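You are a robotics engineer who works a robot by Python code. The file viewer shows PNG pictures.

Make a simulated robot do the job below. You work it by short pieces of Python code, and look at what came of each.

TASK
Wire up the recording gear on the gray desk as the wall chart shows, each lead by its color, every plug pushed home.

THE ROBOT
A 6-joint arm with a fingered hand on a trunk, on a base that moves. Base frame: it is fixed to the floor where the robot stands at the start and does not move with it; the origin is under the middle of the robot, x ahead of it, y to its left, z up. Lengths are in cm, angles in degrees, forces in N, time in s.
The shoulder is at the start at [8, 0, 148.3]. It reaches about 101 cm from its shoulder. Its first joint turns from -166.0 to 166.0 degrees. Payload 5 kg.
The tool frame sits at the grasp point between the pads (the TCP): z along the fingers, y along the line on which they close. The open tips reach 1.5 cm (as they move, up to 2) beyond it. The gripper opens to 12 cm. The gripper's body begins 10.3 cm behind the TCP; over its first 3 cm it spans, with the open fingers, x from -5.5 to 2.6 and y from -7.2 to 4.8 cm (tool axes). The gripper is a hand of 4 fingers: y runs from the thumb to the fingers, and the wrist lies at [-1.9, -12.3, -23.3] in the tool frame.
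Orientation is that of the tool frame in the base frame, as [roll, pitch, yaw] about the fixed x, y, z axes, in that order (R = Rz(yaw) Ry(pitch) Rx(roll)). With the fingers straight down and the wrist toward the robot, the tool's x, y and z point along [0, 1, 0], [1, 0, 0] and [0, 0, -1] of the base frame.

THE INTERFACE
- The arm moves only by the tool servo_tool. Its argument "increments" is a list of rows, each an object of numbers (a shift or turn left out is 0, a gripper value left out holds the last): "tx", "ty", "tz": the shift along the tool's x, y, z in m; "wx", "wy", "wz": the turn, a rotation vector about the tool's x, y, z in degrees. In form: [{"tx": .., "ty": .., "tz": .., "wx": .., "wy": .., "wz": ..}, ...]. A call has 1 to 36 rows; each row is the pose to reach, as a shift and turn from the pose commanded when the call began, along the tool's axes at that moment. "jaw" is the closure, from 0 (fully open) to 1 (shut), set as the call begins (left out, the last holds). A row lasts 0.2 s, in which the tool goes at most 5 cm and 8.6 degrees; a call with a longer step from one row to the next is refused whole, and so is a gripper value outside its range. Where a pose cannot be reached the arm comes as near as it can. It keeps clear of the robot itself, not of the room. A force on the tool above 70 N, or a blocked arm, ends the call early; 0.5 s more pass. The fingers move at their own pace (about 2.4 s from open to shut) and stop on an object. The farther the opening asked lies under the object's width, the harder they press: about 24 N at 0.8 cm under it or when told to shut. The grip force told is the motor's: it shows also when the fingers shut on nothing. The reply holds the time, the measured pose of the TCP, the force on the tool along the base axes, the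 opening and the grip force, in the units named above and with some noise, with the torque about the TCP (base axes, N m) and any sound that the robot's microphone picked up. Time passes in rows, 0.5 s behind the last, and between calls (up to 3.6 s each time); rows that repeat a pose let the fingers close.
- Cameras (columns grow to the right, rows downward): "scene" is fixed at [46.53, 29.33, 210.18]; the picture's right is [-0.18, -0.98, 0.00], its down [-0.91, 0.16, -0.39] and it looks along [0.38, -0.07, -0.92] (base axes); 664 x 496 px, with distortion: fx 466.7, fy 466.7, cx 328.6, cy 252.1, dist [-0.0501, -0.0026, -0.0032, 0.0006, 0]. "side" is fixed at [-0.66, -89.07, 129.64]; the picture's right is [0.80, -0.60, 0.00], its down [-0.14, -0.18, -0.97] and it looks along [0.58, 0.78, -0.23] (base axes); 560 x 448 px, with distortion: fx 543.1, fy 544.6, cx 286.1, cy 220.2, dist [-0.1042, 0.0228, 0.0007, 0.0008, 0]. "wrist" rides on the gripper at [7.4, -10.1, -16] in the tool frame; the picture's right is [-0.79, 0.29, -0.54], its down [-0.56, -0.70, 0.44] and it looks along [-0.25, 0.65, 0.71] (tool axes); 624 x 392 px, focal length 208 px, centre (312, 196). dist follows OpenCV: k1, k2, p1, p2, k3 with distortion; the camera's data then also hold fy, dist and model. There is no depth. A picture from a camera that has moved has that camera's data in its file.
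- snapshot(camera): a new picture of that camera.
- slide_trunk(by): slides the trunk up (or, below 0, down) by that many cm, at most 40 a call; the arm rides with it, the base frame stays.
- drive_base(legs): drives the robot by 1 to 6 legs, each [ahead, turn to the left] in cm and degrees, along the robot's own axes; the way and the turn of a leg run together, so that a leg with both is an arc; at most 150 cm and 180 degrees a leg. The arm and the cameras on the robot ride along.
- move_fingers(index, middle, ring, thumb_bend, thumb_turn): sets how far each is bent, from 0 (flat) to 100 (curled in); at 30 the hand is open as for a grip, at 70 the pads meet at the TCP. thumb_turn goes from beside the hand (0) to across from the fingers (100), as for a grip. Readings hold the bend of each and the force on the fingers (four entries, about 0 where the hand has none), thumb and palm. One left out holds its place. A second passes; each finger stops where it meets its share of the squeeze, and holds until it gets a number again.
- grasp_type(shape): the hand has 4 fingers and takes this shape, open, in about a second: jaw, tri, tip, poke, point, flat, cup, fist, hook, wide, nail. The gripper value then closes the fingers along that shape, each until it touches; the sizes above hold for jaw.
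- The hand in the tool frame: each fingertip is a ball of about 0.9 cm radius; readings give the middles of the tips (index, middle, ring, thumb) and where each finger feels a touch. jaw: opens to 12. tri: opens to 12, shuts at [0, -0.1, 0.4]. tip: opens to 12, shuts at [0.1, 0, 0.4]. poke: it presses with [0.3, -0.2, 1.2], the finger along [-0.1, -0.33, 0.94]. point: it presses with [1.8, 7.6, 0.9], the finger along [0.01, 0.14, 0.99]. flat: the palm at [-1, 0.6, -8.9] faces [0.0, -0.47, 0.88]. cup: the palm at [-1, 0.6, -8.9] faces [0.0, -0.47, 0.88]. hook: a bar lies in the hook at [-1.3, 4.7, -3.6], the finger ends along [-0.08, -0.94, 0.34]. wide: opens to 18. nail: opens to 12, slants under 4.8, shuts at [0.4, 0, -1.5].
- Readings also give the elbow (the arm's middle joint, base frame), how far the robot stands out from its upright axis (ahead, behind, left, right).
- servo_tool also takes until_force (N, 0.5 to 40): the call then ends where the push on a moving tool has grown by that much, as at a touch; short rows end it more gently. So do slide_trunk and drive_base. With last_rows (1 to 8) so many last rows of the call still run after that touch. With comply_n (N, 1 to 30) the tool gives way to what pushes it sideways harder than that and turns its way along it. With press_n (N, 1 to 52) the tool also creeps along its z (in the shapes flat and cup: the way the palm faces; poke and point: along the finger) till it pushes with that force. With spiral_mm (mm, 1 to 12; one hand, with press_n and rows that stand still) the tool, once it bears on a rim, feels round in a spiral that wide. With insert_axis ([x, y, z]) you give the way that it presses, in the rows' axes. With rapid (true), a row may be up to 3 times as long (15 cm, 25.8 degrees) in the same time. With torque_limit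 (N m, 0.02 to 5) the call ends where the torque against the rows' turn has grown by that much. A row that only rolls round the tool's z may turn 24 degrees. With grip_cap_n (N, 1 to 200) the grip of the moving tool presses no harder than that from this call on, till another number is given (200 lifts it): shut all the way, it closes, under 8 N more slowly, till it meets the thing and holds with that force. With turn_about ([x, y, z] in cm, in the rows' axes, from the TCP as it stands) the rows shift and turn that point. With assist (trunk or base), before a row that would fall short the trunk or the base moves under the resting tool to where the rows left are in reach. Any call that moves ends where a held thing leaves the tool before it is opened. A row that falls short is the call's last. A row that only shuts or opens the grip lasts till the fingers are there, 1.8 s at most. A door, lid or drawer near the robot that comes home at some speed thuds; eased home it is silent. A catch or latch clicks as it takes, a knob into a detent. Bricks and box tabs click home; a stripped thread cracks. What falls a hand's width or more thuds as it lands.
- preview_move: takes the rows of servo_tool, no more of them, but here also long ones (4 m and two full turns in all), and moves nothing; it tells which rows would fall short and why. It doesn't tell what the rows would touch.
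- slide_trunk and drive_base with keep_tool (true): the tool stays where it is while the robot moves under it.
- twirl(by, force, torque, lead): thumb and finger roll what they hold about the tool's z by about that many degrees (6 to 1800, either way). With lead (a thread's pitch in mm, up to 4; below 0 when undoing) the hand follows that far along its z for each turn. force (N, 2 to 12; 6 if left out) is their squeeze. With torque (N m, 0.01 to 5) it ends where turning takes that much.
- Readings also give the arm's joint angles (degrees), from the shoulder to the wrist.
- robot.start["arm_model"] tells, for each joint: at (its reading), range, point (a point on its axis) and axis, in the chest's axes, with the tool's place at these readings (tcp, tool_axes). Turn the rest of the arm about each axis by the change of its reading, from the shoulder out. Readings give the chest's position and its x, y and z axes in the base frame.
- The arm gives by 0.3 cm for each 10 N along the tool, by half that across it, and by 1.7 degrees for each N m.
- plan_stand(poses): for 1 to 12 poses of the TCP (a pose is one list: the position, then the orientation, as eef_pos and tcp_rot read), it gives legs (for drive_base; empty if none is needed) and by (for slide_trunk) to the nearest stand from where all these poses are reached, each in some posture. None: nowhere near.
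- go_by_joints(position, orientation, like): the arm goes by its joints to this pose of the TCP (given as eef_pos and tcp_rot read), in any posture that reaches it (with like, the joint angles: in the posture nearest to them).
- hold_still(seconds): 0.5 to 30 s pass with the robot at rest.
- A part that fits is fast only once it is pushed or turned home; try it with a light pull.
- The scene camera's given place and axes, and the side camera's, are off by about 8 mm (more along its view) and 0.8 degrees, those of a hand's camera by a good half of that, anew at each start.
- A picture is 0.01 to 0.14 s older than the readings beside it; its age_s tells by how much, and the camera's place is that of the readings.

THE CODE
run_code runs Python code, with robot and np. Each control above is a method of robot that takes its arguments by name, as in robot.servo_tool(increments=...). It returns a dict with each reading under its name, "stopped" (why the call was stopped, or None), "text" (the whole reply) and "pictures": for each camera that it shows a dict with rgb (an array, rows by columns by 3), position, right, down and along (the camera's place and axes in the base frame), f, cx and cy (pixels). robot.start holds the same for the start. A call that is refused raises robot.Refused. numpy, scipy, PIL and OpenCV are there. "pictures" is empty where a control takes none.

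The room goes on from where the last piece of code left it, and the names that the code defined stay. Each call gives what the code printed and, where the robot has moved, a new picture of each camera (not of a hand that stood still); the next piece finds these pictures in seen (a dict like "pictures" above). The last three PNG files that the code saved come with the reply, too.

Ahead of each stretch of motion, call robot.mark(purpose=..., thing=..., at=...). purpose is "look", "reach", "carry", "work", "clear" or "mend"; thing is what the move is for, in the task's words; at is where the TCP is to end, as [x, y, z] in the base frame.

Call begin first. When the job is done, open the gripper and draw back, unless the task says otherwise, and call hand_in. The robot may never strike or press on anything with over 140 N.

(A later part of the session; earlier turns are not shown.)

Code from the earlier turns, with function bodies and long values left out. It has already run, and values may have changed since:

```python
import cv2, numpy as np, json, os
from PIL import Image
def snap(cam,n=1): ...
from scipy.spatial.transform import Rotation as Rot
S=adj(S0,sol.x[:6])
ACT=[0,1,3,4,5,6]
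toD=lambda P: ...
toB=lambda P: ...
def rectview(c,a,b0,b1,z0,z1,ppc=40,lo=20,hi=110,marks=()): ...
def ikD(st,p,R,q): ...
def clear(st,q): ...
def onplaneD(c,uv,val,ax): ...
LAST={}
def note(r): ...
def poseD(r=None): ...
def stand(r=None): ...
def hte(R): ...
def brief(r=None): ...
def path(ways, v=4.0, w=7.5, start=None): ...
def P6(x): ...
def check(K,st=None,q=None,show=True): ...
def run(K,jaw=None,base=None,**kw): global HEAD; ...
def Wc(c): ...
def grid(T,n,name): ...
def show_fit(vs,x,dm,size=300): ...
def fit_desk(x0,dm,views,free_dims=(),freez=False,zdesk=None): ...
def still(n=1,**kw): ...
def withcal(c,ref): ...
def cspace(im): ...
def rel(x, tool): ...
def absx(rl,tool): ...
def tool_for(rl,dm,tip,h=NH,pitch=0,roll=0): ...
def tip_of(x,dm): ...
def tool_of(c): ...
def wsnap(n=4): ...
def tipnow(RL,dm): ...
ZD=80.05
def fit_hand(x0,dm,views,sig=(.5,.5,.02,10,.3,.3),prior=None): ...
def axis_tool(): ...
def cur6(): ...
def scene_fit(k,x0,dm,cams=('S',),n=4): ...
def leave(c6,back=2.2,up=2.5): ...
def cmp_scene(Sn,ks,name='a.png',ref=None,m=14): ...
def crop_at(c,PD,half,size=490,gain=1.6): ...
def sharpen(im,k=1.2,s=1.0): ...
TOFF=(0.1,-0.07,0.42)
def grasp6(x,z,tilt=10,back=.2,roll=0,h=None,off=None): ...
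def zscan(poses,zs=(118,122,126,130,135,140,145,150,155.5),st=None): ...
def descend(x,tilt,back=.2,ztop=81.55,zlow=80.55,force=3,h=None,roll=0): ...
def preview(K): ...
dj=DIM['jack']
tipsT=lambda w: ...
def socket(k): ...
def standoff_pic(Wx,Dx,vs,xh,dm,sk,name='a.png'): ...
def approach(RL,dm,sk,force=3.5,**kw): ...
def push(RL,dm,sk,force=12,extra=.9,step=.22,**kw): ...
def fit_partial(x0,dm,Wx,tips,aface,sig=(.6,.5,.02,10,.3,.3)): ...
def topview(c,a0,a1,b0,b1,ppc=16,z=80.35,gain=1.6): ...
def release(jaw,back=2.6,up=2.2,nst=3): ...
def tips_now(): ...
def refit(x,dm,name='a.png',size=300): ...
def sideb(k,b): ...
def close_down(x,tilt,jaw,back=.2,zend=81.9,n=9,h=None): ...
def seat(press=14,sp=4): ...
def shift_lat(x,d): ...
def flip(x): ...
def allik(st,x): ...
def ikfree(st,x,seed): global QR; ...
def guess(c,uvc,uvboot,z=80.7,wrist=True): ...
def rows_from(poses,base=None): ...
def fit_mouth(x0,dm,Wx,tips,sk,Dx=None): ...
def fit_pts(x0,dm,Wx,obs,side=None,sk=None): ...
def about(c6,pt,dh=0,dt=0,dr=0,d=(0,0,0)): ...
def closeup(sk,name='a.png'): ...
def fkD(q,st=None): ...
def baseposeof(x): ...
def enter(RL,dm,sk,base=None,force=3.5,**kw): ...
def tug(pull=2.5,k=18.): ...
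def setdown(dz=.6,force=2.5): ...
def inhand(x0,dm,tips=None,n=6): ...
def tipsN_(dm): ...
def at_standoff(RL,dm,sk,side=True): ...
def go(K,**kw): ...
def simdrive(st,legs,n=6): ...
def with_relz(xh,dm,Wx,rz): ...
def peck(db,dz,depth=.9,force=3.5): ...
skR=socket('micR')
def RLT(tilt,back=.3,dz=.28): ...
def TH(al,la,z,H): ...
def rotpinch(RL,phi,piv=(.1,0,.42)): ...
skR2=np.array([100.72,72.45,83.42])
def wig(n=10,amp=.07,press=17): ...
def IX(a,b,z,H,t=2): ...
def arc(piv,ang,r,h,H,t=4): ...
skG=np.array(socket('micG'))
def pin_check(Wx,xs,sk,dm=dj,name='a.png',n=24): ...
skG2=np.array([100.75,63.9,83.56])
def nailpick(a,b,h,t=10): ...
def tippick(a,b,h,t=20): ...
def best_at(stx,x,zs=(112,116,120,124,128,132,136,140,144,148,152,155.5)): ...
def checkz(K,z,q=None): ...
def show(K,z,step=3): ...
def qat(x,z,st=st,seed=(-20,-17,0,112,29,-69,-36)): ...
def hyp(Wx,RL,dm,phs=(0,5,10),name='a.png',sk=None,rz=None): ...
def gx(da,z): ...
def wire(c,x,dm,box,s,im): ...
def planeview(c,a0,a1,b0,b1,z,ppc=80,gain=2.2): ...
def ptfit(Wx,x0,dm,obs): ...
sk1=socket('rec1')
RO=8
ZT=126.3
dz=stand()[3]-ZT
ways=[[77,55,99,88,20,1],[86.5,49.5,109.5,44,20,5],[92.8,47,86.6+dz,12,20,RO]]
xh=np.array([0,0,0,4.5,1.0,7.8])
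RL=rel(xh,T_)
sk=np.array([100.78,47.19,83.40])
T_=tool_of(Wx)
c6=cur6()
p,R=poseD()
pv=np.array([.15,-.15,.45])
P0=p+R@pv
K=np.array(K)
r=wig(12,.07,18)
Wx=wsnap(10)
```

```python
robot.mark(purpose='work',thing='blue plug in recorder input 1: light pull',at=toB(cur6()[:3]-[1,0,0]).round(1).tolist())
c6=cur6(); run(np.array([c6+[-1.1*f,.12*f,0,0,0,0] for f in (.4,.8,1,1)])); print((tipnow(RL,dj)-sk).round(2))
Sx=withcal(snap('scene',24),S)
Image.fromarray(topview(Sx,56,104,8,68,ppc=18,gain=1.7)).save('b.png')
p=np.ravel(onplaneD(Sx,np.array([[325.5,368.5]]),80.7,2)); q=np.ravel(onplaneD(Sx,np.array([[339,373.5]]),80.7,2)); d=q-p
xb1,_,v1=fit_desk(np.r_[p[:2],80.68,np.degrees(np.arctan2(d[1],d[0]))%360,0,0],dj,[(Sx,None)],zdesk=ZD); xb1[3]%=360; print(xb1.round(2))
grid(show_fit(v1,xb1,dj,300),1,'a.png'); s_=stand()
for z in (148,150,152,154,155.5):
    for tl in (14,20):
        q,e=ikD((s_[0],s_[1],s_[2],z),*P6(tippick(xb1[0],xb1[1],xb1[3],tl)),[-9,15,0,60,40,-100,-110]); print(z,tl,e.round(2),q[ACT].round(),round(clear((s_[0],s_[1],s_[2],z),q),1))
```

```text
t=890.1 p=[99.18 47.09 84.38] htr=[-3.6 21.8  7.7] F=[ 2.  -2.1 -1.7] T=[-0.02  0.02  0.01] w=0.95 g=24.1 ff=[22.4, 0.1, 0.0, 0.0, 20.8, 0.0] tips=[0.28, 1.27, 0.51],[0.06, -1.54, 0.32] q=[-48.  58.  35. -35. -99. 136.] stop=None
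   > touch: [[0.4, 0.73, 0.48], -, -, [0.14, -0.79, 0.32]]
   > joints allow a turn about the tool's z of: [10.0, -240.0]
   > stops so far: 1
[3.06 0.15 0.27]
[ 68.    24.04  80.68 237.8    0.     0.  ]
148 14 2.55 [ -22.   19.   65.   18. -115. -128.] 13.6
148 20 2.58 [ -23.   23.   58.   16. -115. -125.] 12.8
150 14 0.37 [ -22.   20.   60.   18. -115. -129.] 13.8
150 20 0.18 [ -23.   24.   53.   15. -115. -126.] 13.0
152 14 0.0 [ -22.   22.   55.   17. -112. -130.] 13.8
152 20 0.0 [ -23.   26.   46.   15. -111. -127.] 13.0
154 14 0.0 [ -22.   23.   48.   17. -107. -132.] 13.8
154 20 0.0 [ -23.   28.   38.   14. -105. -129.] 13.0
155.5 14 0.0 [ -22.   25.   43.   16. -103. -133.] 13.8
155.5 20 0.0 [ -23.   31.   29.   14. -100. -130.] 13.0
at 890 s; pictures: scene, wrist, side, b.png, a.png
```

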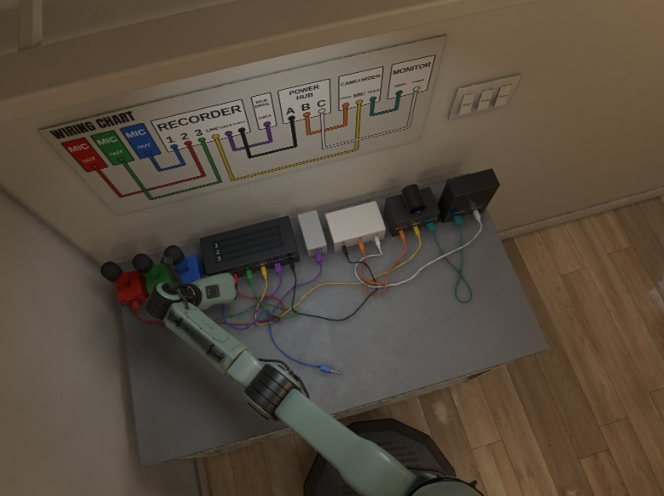

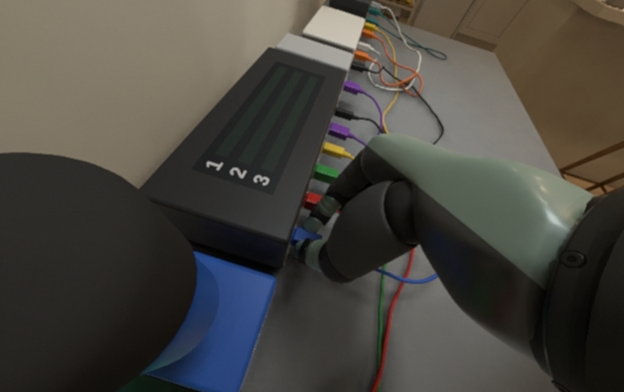

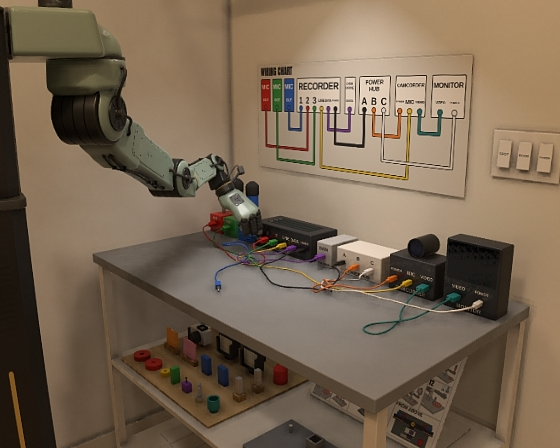

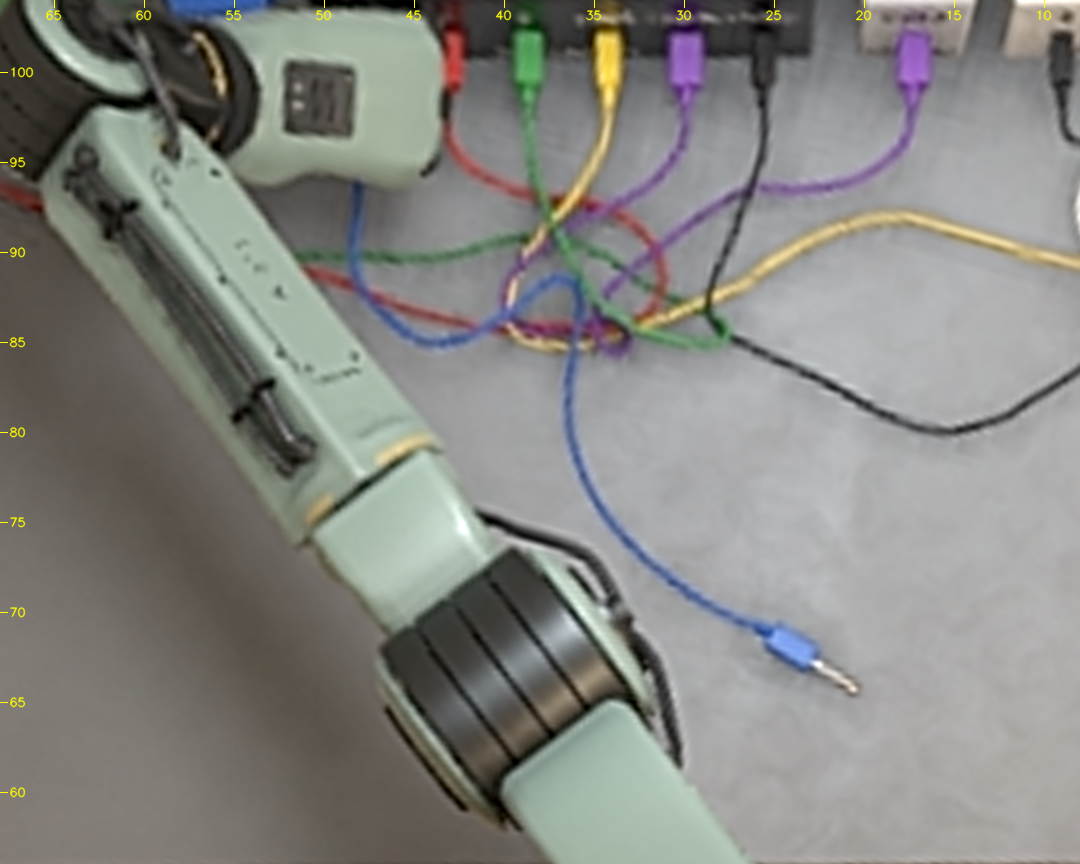

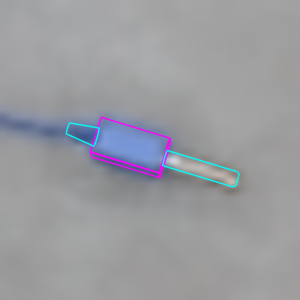

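```python
c6=cur6(); s_=stand(); ZU=155.3; dz=ZU-s_[3]
w1=[c6+[-1.3,0,1.3,0,0,0],[95.3,46.5,87,5,21,7],[93,45.5,88,14,21,6]]
K=path(w1,v=3,w=6); e,mg,cl,q1=check(K); print(q1[:,5].min())
TL=19; hov=grasp6(xb1,83.0,TL,back=.9,off=TOFF); s0=np.array(w1[-1],float)+[0,0,dz,0,0,0]
ways=[[85,41,109,60,20,3],[76,33,97,130,20,0],[71,27.5,87.5,190,20,0],hov]
K2=path(ways,v=4.4,w=8.3,start=s0); e,mg,cl,qs=checkz(K2,ZU,q1[-1]); print(qs[::3][:,ACT].round(0))
pk=grasp6(xb1,81.15,TL,back=.3,off=TOFF); skB_=socket('micB'); print(skB_,skG,skG2,skR,skR2,socket('micG'),socket('micR'))
RLx=(np.array([0.,-.12,.98]),rel(np.array([0,0,0,4.5,0,0.]),P6([0,0,0,0,TL,0]))[1])
for RO,ZT in ((22,120),(22,122),(26,122)):
    so=tool_for(RLx,dj,skB_+[-1.6,0,.1],roll=RO); fin=tool_for(RLx,dj,skB_+[3.7,0,0],roll=RO,pitch=3)
    wc=[pk+[0,0,1.3,0,0,0],[69.5,26,85,212,TL,0],[71.5,31,90,172,TL,0],[77,41,102,118,TL,4],[85,51,114,60,TL,13],[93.2,55,86.3+ZU-ZT,12,TL,RO]]
    K3=path(wc,v=4.4,w=8,start=pk); e,mg,cl,q3=checkz(K3,ZU,qs[-1]); print('  J6',q3[:,5].min().round(),'J4',q3[:,3].min().round())
    s1=np.array(wc[-1],float)-[0,0,ZU-ZT,0,0,0]; KB=np.vstack([s1,path([so],v=1.6,w=4,start=s1),fin])
    e2,mg,cl2,q2=check(KB,(s_[0],s_[1],s_[2],ZT),q3[-1]); print(RO,ZT,q2[:,5].min().round(),[round(clear((s_[0],s_[1],s_[2],ZT),q),1) for q in q2])
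```

```text
rows 5 maxerr 0.0 margins [115.  68.  40. 125.   6.  39.] clear 3.5 qend [ -49.   40.   77.  -39. -109.  107.]
-109.3936110247019
rows 29 maxerr 0.0 margins [115.  67.  35. 123.   7.  43.] clear 15.0 qend [ -24.   28.   40.   15. -106. -129.]
[[ -49.   38.   81.  -38. -108.  103.]
 [ -47.   23.   99.  -32.  -98.   81.]
 [ -41.   11.  109.  -18.  -85.   58.]
 [ -31.    3.  112.    3.  -74.   28.]
 [ -20.    1.  106.   25.  -74.   -7.]
 [ -13.    5.   95.   38.  -84.  -37.]
 [ -11.   11.   80.   41.  -94.  -62.]
 [ -13.   18.   64.   37. -102.  -85.]
 [ -17.   24.   50.   28. -105. -107.]
 [ -23.   28.   41.   17. -106. -126.]]
[100.74999207  55.3104307   83.33      ] [100.72740175  63.83176416  83.33      ] [100.75  63.9   83.56] [100.70045701  72.30224711  83.33      ] [100.72  72.45  83.42] [100.72740175  63.83176416  83.33      ] [100.70045701  72.30224711  83.33      ]
rows 30 maxerr 0.0 margins [114.  71.  39. 123.   3.  44.] clear 15.1 qend [ -50.   51.   69.  -23. -112.  117.]
  J6 -112.0 J4 42.0
rows 8 maxerr 0.0 margins [114.  60.  35. 141.   3.  34.] clear 2.5 qend [-48.  64.  37. -23. -98. 138.]
22 120 -112.0 [np.float64(8.6), np.float64(8.3), np.float64(7.6), np.float64(6.9), np.float64(6.3), np.float64(5.6), np.float64(5.3), np.float64(2.5)]
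rows 30 maxerr 0.0 margins [114.  71.  39. 123.   5.  44.] clear 15.1 qend [ -50.   50.   68.  -23. -109.  118.]
  J6 -110.0 J4 42.0
rows 8 maxerr 0.0 margins [114.  60.  32. 141.   6.  33.] clear 2.5 qend [-48.  64.  34. -23. -95. 139.]
22 122 -109.0 [np.float64(8.6), np.float64(8.3), np.float64(7.6), np.float64(6.9), np.float64(6.3), np.float64(5.6), np.float64(5.3), np.float64(2.5)]
rows 31 maxerr 0.0 margins [114.  71.  39. 123.   6.  44.] clear 15.0 qend [ -49.   49.   70.  -19. -109.  119.]
  J6 -109.0 J4 42.0
rows 8 maxerr 0.0 margins [115.  64.  40. 144.   6.  34.] clear 2.6 qend [-47.  60.  42. -20. -97. 138.]
26 122 -109.0 [np.float64(8.5), np.float64(8.2), np.float64(7.5), np.float64(6.9), np.float64(6.2), np.float64(5.6), np.float64(5.3), np.float64(2.6)]
at 890 s; pictures: none, as the robot has not moved
```

```python
robot.mark(purpose='clear',thing='blue plug in recorder input 1',at=toB(np.array(w1[-1][:3])).round(1).tolist())
run(np.array([c6+[.08,-.04,-.03,0,0,0]]*3),jaw=.79)
go(path(w1,v=3,w=6))
robot.mark(purpose='reach',thing='second blue plug',at=toB(hov[:3]).round(1).tolist())
brief(note(robot.slide_trunk(by=ZU-stand()[3]))); print(stand(),LAST['trunk travel left (down, up)'])
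r=go(path(ways,v=4.4,w=8.3))
xb1,Wx=refit(xb1,dj,name='b.png',size=400); xb1[3]%=360
```

```text
t=892.0 p=[98.94 47.12 84.48] htr=[-3.7 21.9  7.5] F=[0.5 1.2 1.3] T=[-0.02 -0.04  0.03] w=2.75 g=0.0 ff=[1.9, 0.0, 0.0, 0.0, 0.0, 0.1] tips=[0.15, 2.06, 0.53],[0.03, -2.35, 0.29] q=[-48.  58.  36. -35. -99. 136.] stop=None
   > mean force: [0.27, 1.03, 0.77]
   > touch: [[0.0, 3.91, -1.02], -, -, -]
   > joints allow a turn about the tool's z of: [10.0, -240.0]
   > stops so far: 1
rows 5 maxerr 0.0 margins [115.  68.  40. 125.   6.  39.] clear 3.7 qend [ -49.   41.   76.  -39. -109.  107.]
t=893.7 p=[93.18 45.56 87.69] htr=[14.2 21.   6.2] F=[-0.8 -1.1  0. ] T=[ 0.01 -0.    0.  ] w=2.78 g=0.1 ff=[0.1, 0.0, 0.1, 0.0, 0.0, 0.0] tips=[0.16, 2.18, 0.57],[0.03, -2.35, 0.29] q=[ -49.   41.   76.  -38. -109.  107.] stop=None
   > joints allow a turn about the tool's z of: [10.0, -240.0]
   > stops so far: 1
t=897.8 p=[ 93.21  45.49 116.38] htr=[14.1 21.   6.2] F=[-0.5  0.2  0.5] T=[ 0.    0.05 -0.01] w=2.78 g=0.0 ff=[0.0, 0.0, 0.0, 0.0, 0.1, 0.1] tips=[0.16, 2.18, 0.57],[0.03, -2.35, 0.29] q=[ -49.   41.   76.  -38. -109.  107.] stop=None
   > stops so far: 1
(np.float64(24.89859564514222), np.float64(15.85688604044644), np.float64(-10.268358620147607), np.float64(155.16)) [-83.2, 0.8]
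rows 29 maxerr 0.0 margins [115.  67.  35. 123.   7.  43.] clear 15.0 qend [ -23.   28.   40.   15. -106. -129.]
t=904.1 p=[68.63 25.21 83.53] htr=[-1.222e+02  1.890e+01 -1.000e-01] F=[-0.5 -0.2 -0.8] T=[0.04 0.01 0.01] w=2.78 g=0.1 ff=[0.0, 0.0, 0.0, 0.1, 0.1, 0.0] tips=[0.16, 2.18, 0.57],[0.03, -2.35, 0.29] q=[ -24.   28.   40.   15. -106. -129.] stop=None
   > joints allow a turn about the tool's z of: [270.0, -20.0]
   > stops so far: 1
refit [ 68.05  24.14  80.68 236.21   0.     0.  ] moved [ 0.06  0.1  -1.59]
at 904 s; pictures: scene, wrist, side, b.png
```

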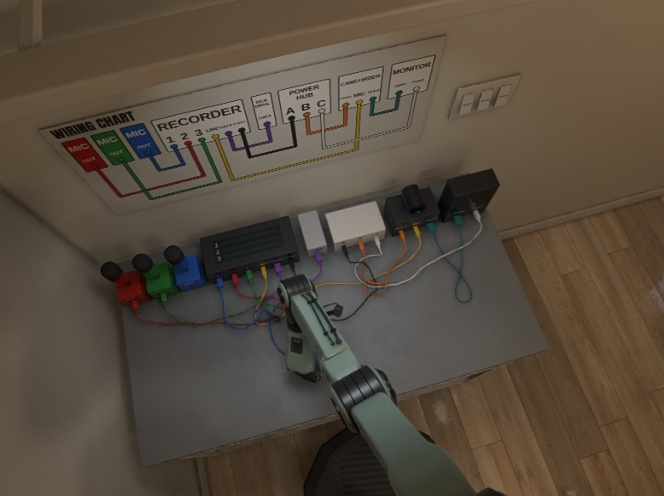

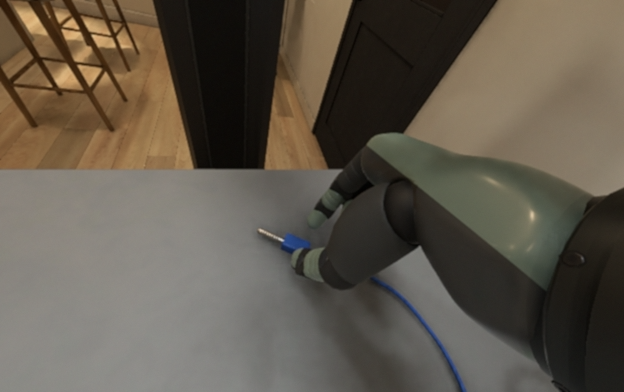

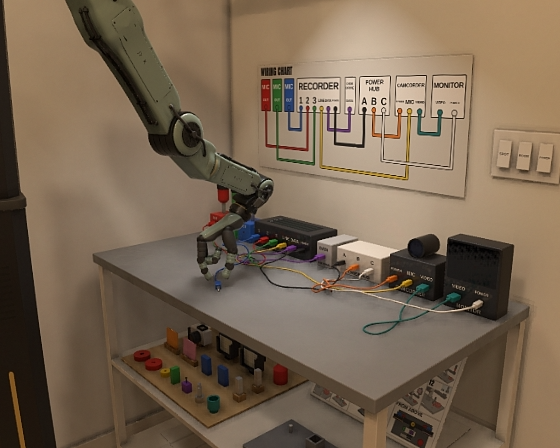

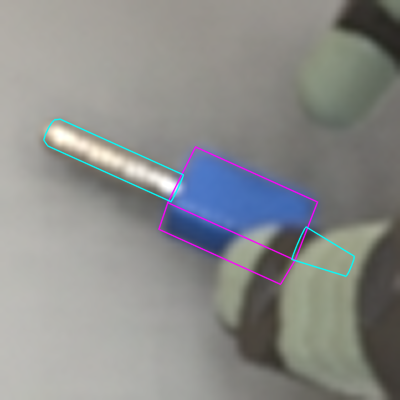

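```python
check(np.array([grasp6(xb1,80.75,TL,back=.3)]))
descend(xb1,TL,back=.3,ztop=81.75,zlow=80.75)
still(3,jaw=1.0,press_n=3,grip_cap_n=200)
xh,Wx,vs=inhand(xb1,dj); RL=rel(xh,tool_of(Wx)); print(xh.round(2),RL[0].round(2),cur6().round(1))
grid(show_fit(vs,xh,dj,400),1,'b.png')
```

```text
rows 1 maxerr 0.0 margins [141.  93.  28. 149.  16.  42.] clear 12.7 qend [ -23.   31.   30.   15.  -99. -130.]
t=906.6 p=[68.34 24.45 81.45] htr=[-123.9   19.     0.2] F=[0.2 0.7 2.9] T=[-0.01 -0.04 -0.03] w=2.6 g=0.2 ff=[0.0, 0.0, 0.0, 0.1, 2.5, 0.1] tips=[0.16, 2.18, 0.57],[0.04, -2.26, 0.37] q=[ -23.   29.   34.   15. -102. -129.] stop=stopped in row 10: the force on the tool changed by as much as was asked; the commanded pose now lies on the row's line, as far along as the tool got
   > touch: [-, -, -, [-0.72, -2.38, 1.53]]
   > joints allow a turn about the tool's z of: [260.0, -10.0]
   > stops so far: 1
   > stopped in row 10: the force on the tool changed by as much as was asked; the commanded pose now lies on the row's line, as far along as the tool got
t=909.0 p=[68.23 24.53 81.44] htr=[-123.9   18.9    0.3] F=[0.6 1.  3.1] T=[-0.01 -0.03 -0.04] w=1.34 g=24.1 ff=[20.7, 0.0, 0.0, 0.0, 23.8, 0.0] tips=[0.54, 1.51, 0.48],[0.07, -1.17, 0.25] q=[ -23.   30.   34.   15. -101. -129.] stop=None
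   > mean force: [-0.25, 0.61, 3.52]
   > touch: [[0.37, 0.93, 0.49], -, -, [0.0, -0.68, 0.4]]
   > joints allow a turn about the tool's z of: [250.0, -10.0]
   > stops so far: 1
[ 67.7   24.15  80.68 247.2    0.     0.  ] [0.22 0.07 0.92] [ 68.2  24.5  81.4 236.1  18.9   0.3]
at 909 s; pictures: scene, wrist, side, b.png
```

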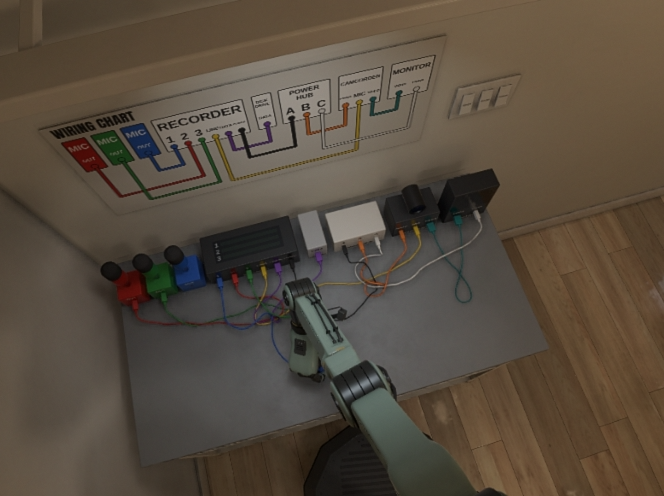

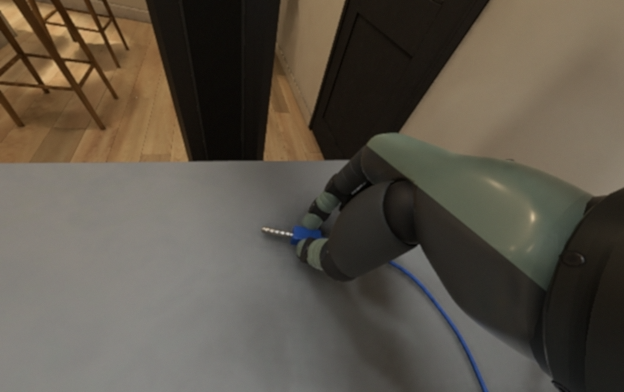

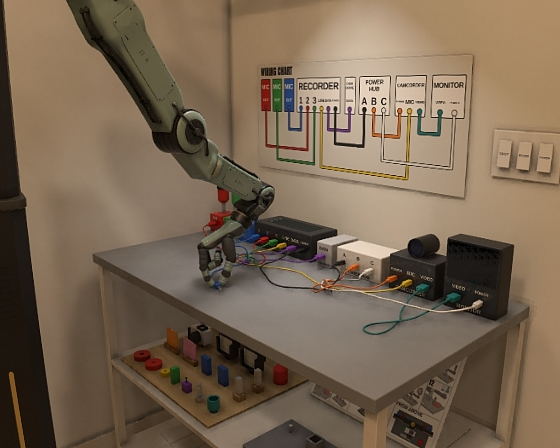

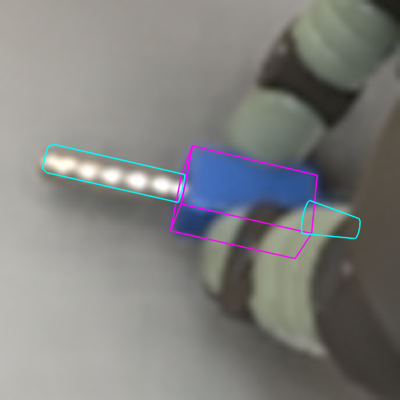

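```python
c6=cur6(); RO=24; ZT=122; dz=stand()[3]-ZT
wc=[c6+[0,0,1.3,0,0,0],[69.5,26,85,212,TL,0],[71.5,31,90,172,TL,0],[77,41,102,118,TL,4],[85,51,114,60,TL,14],[93.0,55,86.3+dz,12,TL,RO]]
robot.mark(purpose='carry',thing='blue plug to the blue microphone',at=toB(np.array([94.6,55.2,84.2])).round(1).tolist())
r=go(path(wc,v=4.2,w=7.8))
if r and not r['stopped'] and r['gripper_width']>.6:
    brief(note(robot.slide_trunk(by=-(cur6()[2]-86.3)))); print(stand())
    Wx=wsnap(10); T_=tool_of(Wx); best=None
    for dh in (0,-6,-11):
        x0=absx(RL,T_); x0[3]+=dh
        x1,vs,c=fit_hand(x0,dj,[(Wx,tipsT(dj[1]-.3))]); print(x1.round(2),round(c),rel(x1,T_)[0].round(2))
        if best is None or c<best[0]: best=(c,x1,vs)
    xh=best[1]; grid(show_fit(best[2],xh,dj,400),1,'b.png')
    Image.fromarray(rectview(Wc(Wx),100.75,66,45,80,88,ppc=45,lo=10,hi=130,marks=[(55.31,83.33),(47.19,83.33),(63.9,83.33)])).save('a.png'); print(toD(Wc(Wx)['position']))
```

```text
rows 31 maxerr 0.0 margins [114.  72.  39. 123.   6.  45.] clear 15.0 qend [ -49.   49.   69.  -21. -109.  118.]
t=915.7 p=[ 92.95  54.79 119.39] htr=[11.9 19.  24.1] F=[-0.6  0.5  0.8] T=[0.01 0.02 0.01] w=1.3 g=10.9 ff=[12.5, 0.0, 0.0, 0.0, 12.4, 0.1] tips=[0.18, 1.37, 0.38],[0.32, -1.43, 0.34] q=[ -49.   49.   69.  -21. -110.  118.] stop=None
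   > touch: [[0.18, 0.79, 0.42], -, -, [0.26, -0.72, 0.39]]
   > joints allow a turn about the tool's z of: [60.0, -280.0]
   > stops so far: 1
t=920.6 p=[92.98 54.83 86.46] htr=[12. 19. 24.] F=[ 0.4 -0.4  0. ] T=[-0.04 -0.01  0.04] w=1.49 g=10.4 ff=[8.4, 0.0, 0.1, 0.1, 8.3, 0.1] tips=[0.18, 1.37, 0.38],[-0.03, -1.38, 0.36] q=[ -49.   49.   69.  -21. -110.  118.] stop=None
   > touch: [[0.22, 0.81, 0.34], -, -, [0.09, -0.74, 0.4]]
   > stops so far: 1
(np.float64(24.867745895338388), np.float64(15.638830329819452), np.float64(-10.268358620147607), np.float64(122.2))
[93.26 55.25 85.63 14.22  4.51 23.43] 802 [ 0.14 -0.06  0.95]
[93.26 55.24 85.64 14.12  4.5  23.46] 794 [ 0.14 -0.06  0.95]
[93.26 55.24 85.64 13.93  4.51 23.45] 799 [ 0.14 -0.06  0.95]
[ 93.85731032  57.39247301 106.60252459]
at 921 s; pictures: scene, wrist, side, b.png, a.png
```

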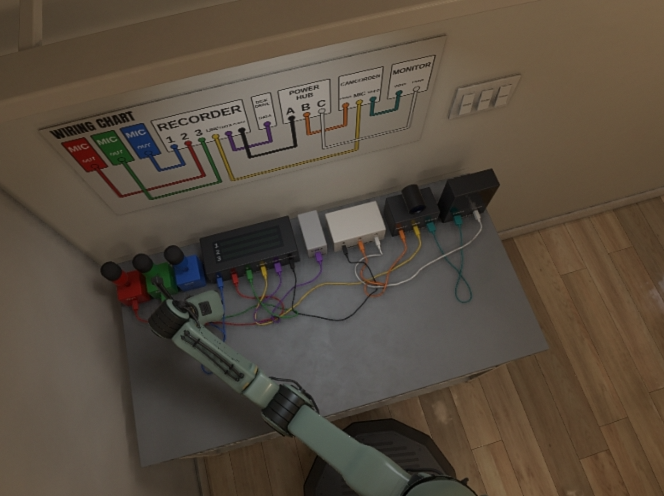

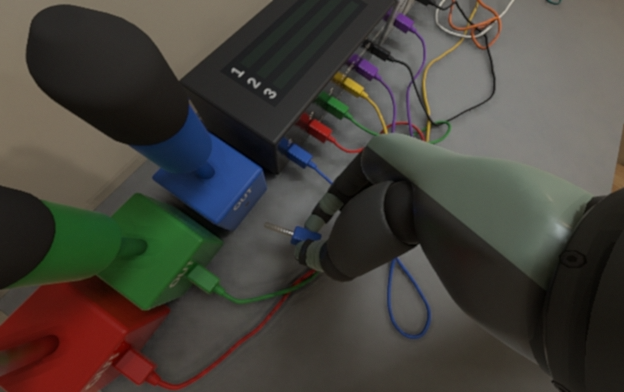

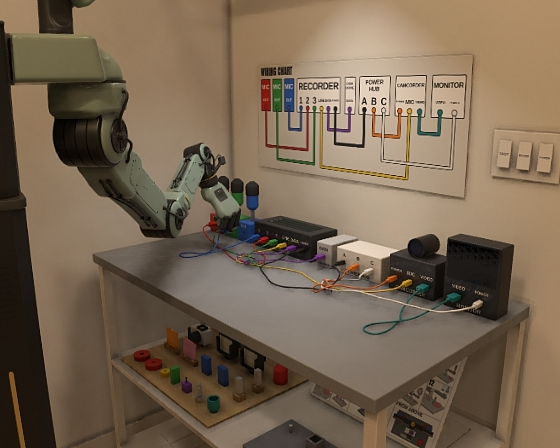

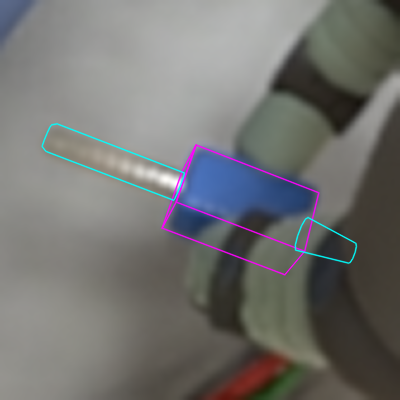

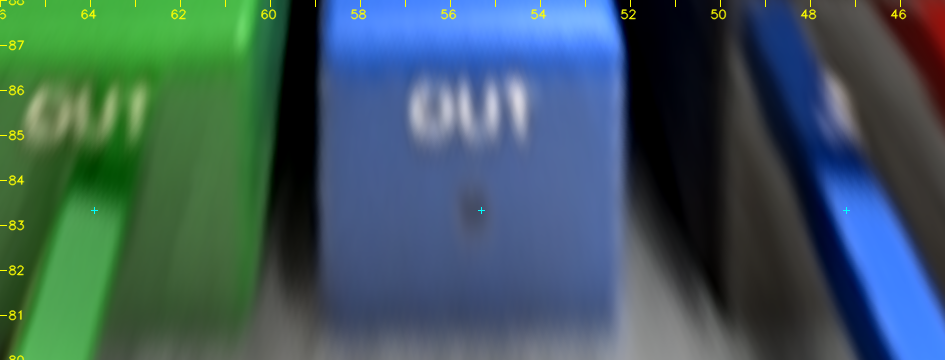

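```python
RL2=(RL[0],RL[1]@Rot.from_euler('z',-9,degrees=True).as_matrix()); x0=absx(RL2,T_); x0[:3]=xh[:3]
x1,vs,c=fit_hand(x0,dj,[(Wx,tipsT(dj[1]-.3))]); print(x0.round(2),x1.round(2),round(c))
RL=rel(x1,T_); skB_=np.array([100.75,55.43,83.33])
so=tool_for(RL,dj,skB_+[-1.6,0,.15],roll=RO); print(so.round(2)); check(np.array([so,tool_for(RL,dj,skB_+[3.7,0,0],roll=RO)]))
go(path([so],v=1.4,w=4))
Wx=wsnap(10); xs_=hyp(Wx,RL,dj,(-4,0,4),sk=skB_)
Image.fromarray(planeview(Wc(Wx),92,102,45,66,83.35,ppc=56,gain=1.8)).save('b.png')
pin_check(Wx,xs_,skB_,dj,name='c.png'); print(toD(Wc(Wx)['position']))
```

```text
[93.26 55.24 85.64 13.89  0.89 23.85] [93.24 55.24 85.64 13.73  0.95 23.82] 803
[94.45 55.02 84.24 -1.76 18.06 24.1 ]
rows 2 maxerr 0.0 margins [114.  60.  32. 143.   8.  36.] clear 2.5 qend [-47.  64.  34. -20. -95. 136.]
rows 5 maxerr 0.0 margins [114.  70.  54. 143.   6.  38.] clear 5.7 qend [ -50.   54.   56.  -21. -107.  134.]
t=922.1 p=[94.33 54.96 83.91] htr=[-1.6 18.  24.4] F=[0.2 0.2 0.1] T=[ 0.02 -0.02 -0.01] w=1.37 g=10.6 ff=[8.3, 0.0, 0.0, 0.1, 8.3, 0.0] tips=[0.11, 1.48, 0.47],[-0.17, -1.4, 0.27] q=[ -50.   53.   57.  -21. -107.  134.] stop=None
   > touch: [[0.07, 0.95, 0.4], -, -, [0.03, -0.6, 0.32]]
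   > joints allow a turn about the tool's z of: [40.0, -290.0]
   > stops so far: 1
-4 [94.72 55.29 83.14  2.48 -3.9  24.24] tip-sk [-1.76  0.04 -0.49] 1172
0 [94.76 55.29 83.14  2.93  0.1  24.21] tip-sk [-1.72  0.08 -0.19] 1167
4 [94.8  55.29 83.14  3.08  4.09 24.24] tip-sk [-1.69  0.09  0.11] 1157
socket px [248.27 217.45]
side px [243.04 231.84] [array([238.9, 234.1]), array([238.9, 233.2]), array([238.9, 232.3])]
[ 96.20987218  57.10659664 104.094642  ]
at 922 s; pictures: scene, wrist, side, a.png, b.png, c.png
```

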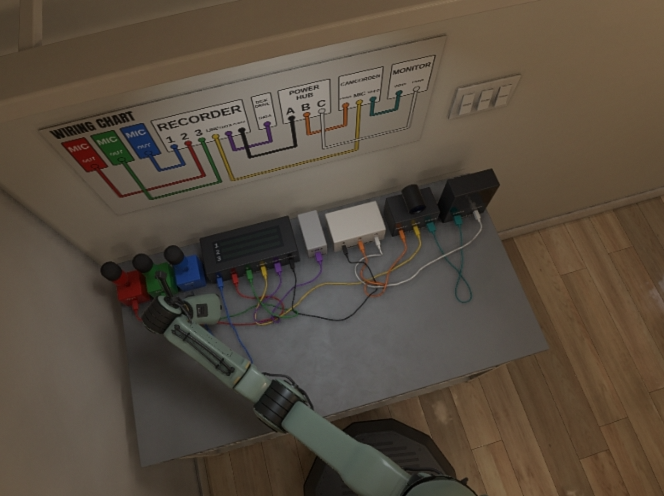

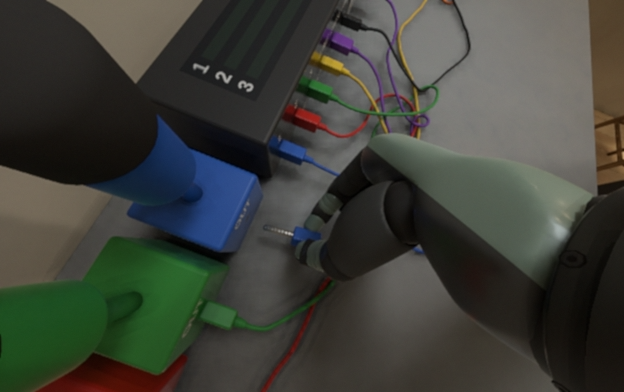

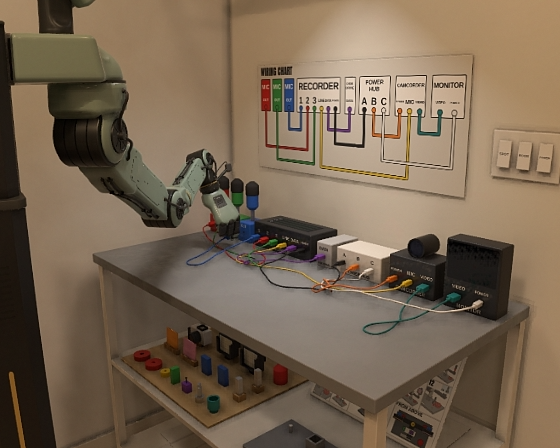

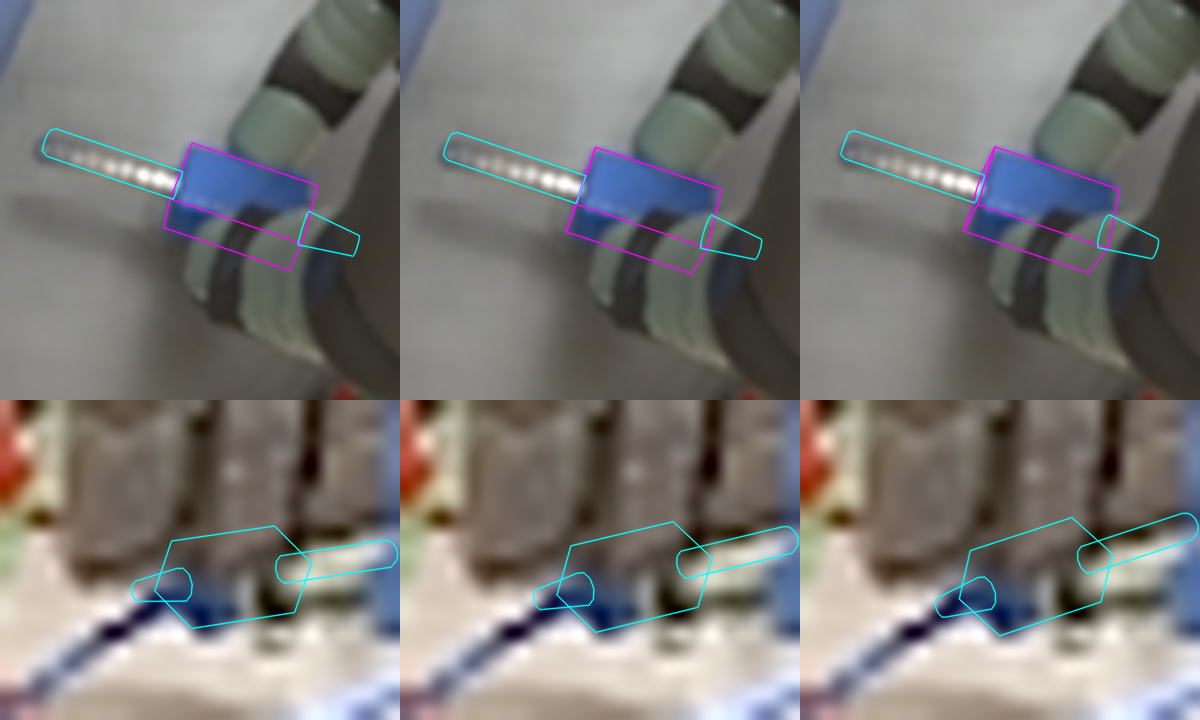

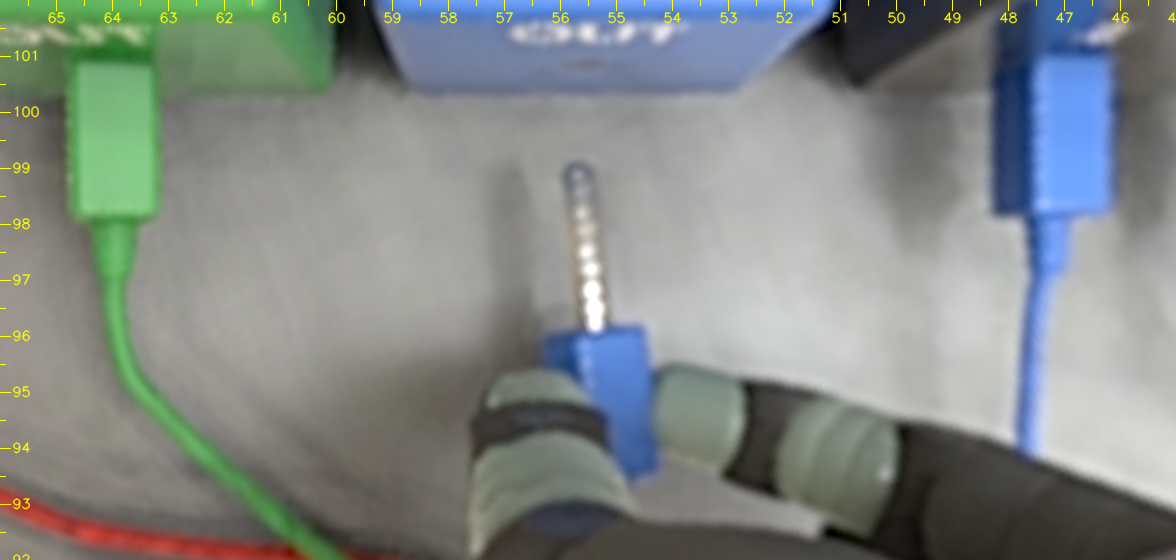

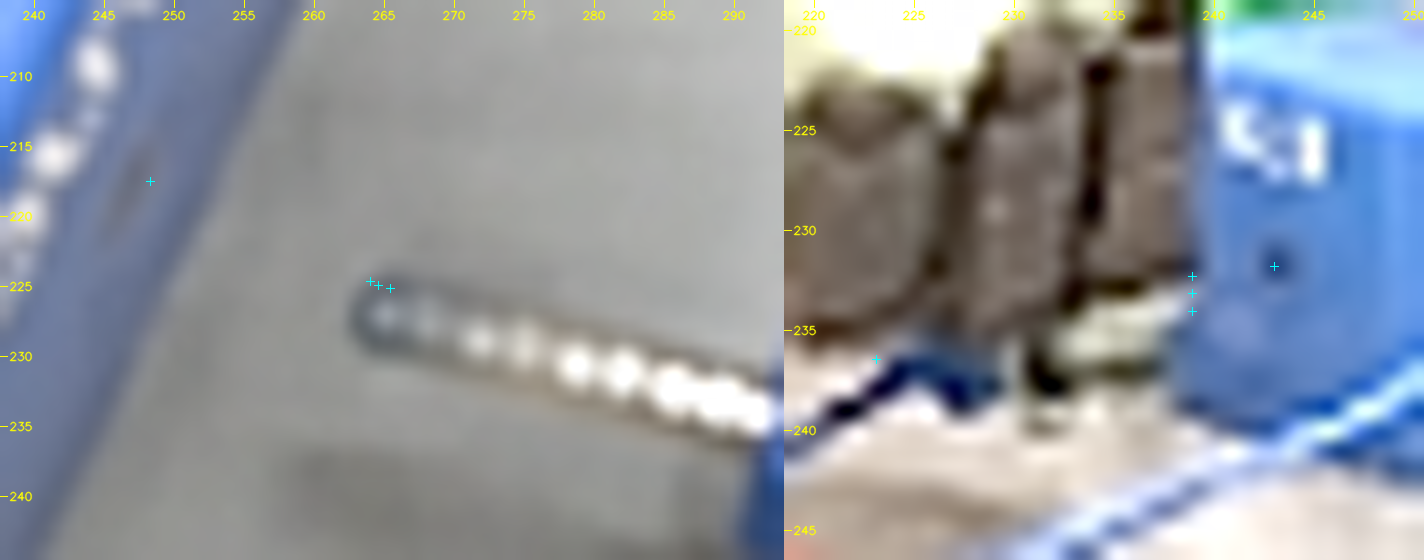

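```python
T_=tool_of(Wx); xh=np.array([0,0,0,6.0,2.0,24.2]); xh[:3]=np.array([99.1,55.70,83.30])-tip_of(xh,dj); print(xh.round(2))
RL=rel(xh,T_); print(RL[0].round(2)); sk=np.array([100.75,55.56,83.40])
robot.mark(purpose='work',thing='blue plug into the blue microphone',at=toB(tool_for(RL,dj,sk+[2.9,0,0],roll=RO)[:3]).round(1).tolist())
print(tool_for(RL,dj,sk,roll=RO,h=1.5,pitch=1).round(2))
Rt=tool_for(RL,dj,sk,roll=RO,h=1.5,pitch=1)
s0=np.r_[T_[0],hte(T_[1])]
K=np.array([tool_for(RL,dj,sk+[d,0,0],roll=RO,h=1.5,pitch=1) for d in list(np.arange(-.45,.65,.13))+[.8,1.05,1.3,1.55]])
K=np.vstack([path([K[0]],v=.7,w=2,start=s0)[:-1],K]); e,mg,cl,qs=check(K)
if e<.05 and qs[:,3].min()>=26:
    run(K,base=T_,until_force=3.5)
    Wx=wsnap(10); T_=tool_of(Wx); print((tip_of(absx(RL,T_),dj)-sk).round(2))
    Image.fromarray(planeview(Wc(Wx),92,102,45,66,83.35,ppc=56,gain=1.8)).save('b.png')
```

```text
[94.85 55.25 83.15  6.    2.   24.2 ]
[ 0.18 -0.02  0.92]
[95.99 55.14 84.07 -6.4  17.1  24.  ]
rows 16 maxerr 0.0 margins [114.  63.  38. 143.   9.  32.] clear 3.1 qend [ -48.   61.   40.  -20. -100.  140.]
t=926.3 p=[97.34 55.34 84.22] htr=[-6.5 16.9 23.9] F=[-0.9 -0.1 -0.1] T=[-0.04  0.05  0.01] w=1.36 g=19.5 ff=[16.9, 0.0, 0.1, 0.0, 16.6, 0.0] tips=[0.21, 1.44, 0.45],[0.04, -1.28, 0.35] q=[ -48.   61.   41.  -20. -101.  139.] stop=stopped in row 16: the force on the tool changed by as much as was asked; the commanded pose now lies on the row's line, as far along as the tool got
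   > touch: [[0.17, 0.9, 0.48], -, -, [0.14, -0.6, 0.34]]
   > joints allow a turn about the tool's z of: [20.0, -250.0]
   > stops so far: 1
   > stopped in row 16: the force on the tool changed by as much as was asked; the commanded pose now lies on the row's line, as far along as the tool got
[1.19 0.13 0.14]
at 926 s; pictures: scene, wrist, side, b.png
```

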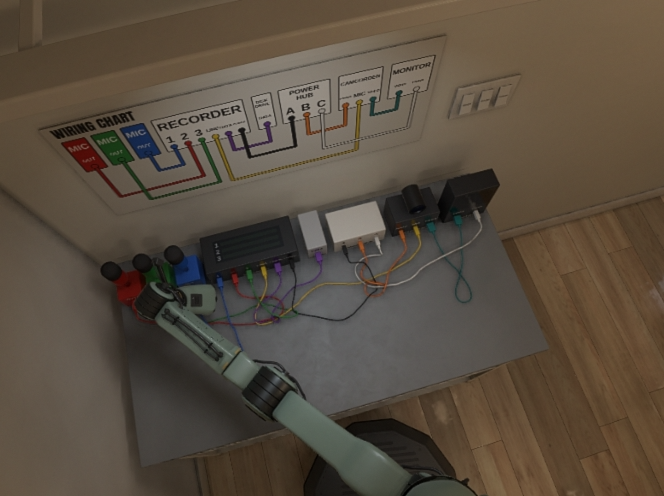

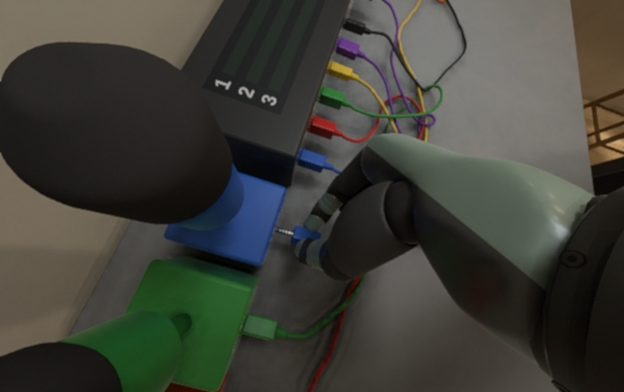

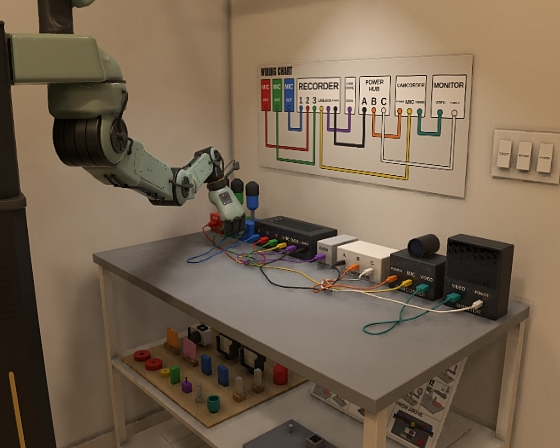

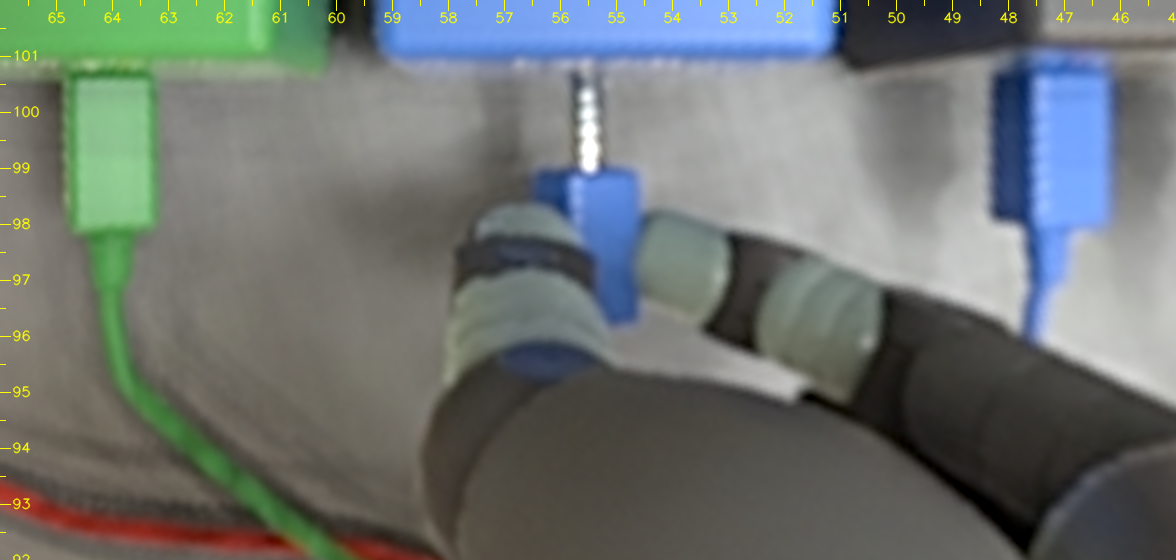

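```python
c6=cur6(); p,R=poseD(); pv=np.array([.15,0,.42]); P0=p+R@pv; K=[]
for d in np.arange(.25,1.55,.25):
    x=c6.copy(); x[4]+=3*min(1,d/1.2); x[3]+=1.5*min(1,d/1.2); x[:3]=P0+[d,0,-.04]-P6(x)[1]@pv; K.append(x)
K=np.array(K); e,mg,cl,qs=check(np.vstack([K,K[-1]+[1.4,0,0,0,0,0]]))
if e<.05 and qs[:,3].min()>=26:
    run(K,until_force=9); print((tipnow(RL,dj)-sk).round(2))
    r=wig(12,.07,18); print((tipnow(RL,dj)-sk).round(2))
    Wx=wsnap(10); Image.fromarray(planeview(Wc(Wx),92,102,45,66,83.35,ppc=56,gain=1.8)).save('b.png')
```

```text
rows 7 maxerr 0.0 margins [115.  57.  25. 142.  15.  31.] clear 2.6 qend [-48.  67.  27. -21. -92. 141.]
t=928.0 p=[98.03 55.33 84.16] htr=[-5.5 19.4 23.7] F=[-0.2  0.3  1.2] T=[-0.04 -0.04  0.02] w=1.33 g=23.9 ff=[21.8, 0.1, 0.1, 0.0, 22.7, 0.0] tips=[0.21, 1.44, 0.45],[-0.04, -1.31, 0.18] q=[-49.  61.  40. -21. -99. 140.] stop=stopped in row 6: the force on the tool changed by as much as was asked; the commanded pose now lies on the row's line, as far along as the tool got
   > touch: [[0.08, 0.87, 0.35], -, -, [-0.06, -0.56, 0.26]]
   > joints allow a turn about the tool's z of: [20.0, -250.0]
   > stops so far: 1
   > stopped in row 6: the force on the tool changed by as much as was asked; the commanded pose now lies on the row's line, as far along as the tool got
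[2.06 0.18 0.26]
t=930.9 p=[99.43 55.25 84.26] htr=[-5.4 19.5 23.6] F=[-13.9  -0.4   3.8] T=[-0.01  0.11 -0.13] w=1.33 g=23.8 ff=[22.8, 0.1, 0.0, 0.1, 23.0, 0.0] tips=[0.21, 1.44, 0.45],[-0.31, -1.19, 0.16] q=[-48.  65.  31. -21. -95. 141.] stop=None
   > touch: [[0.05, 0.9, 0.36], -, -, [-0.23, -0.51, 0.17]]
   > joints allow a turn about the tool's z of: [0.0, -230.0]
   > heard: snap
   > stops so far: 1
[3.46 0.11 0.36]
at 931 s; pictures: scene, wrist, side, b.png
```

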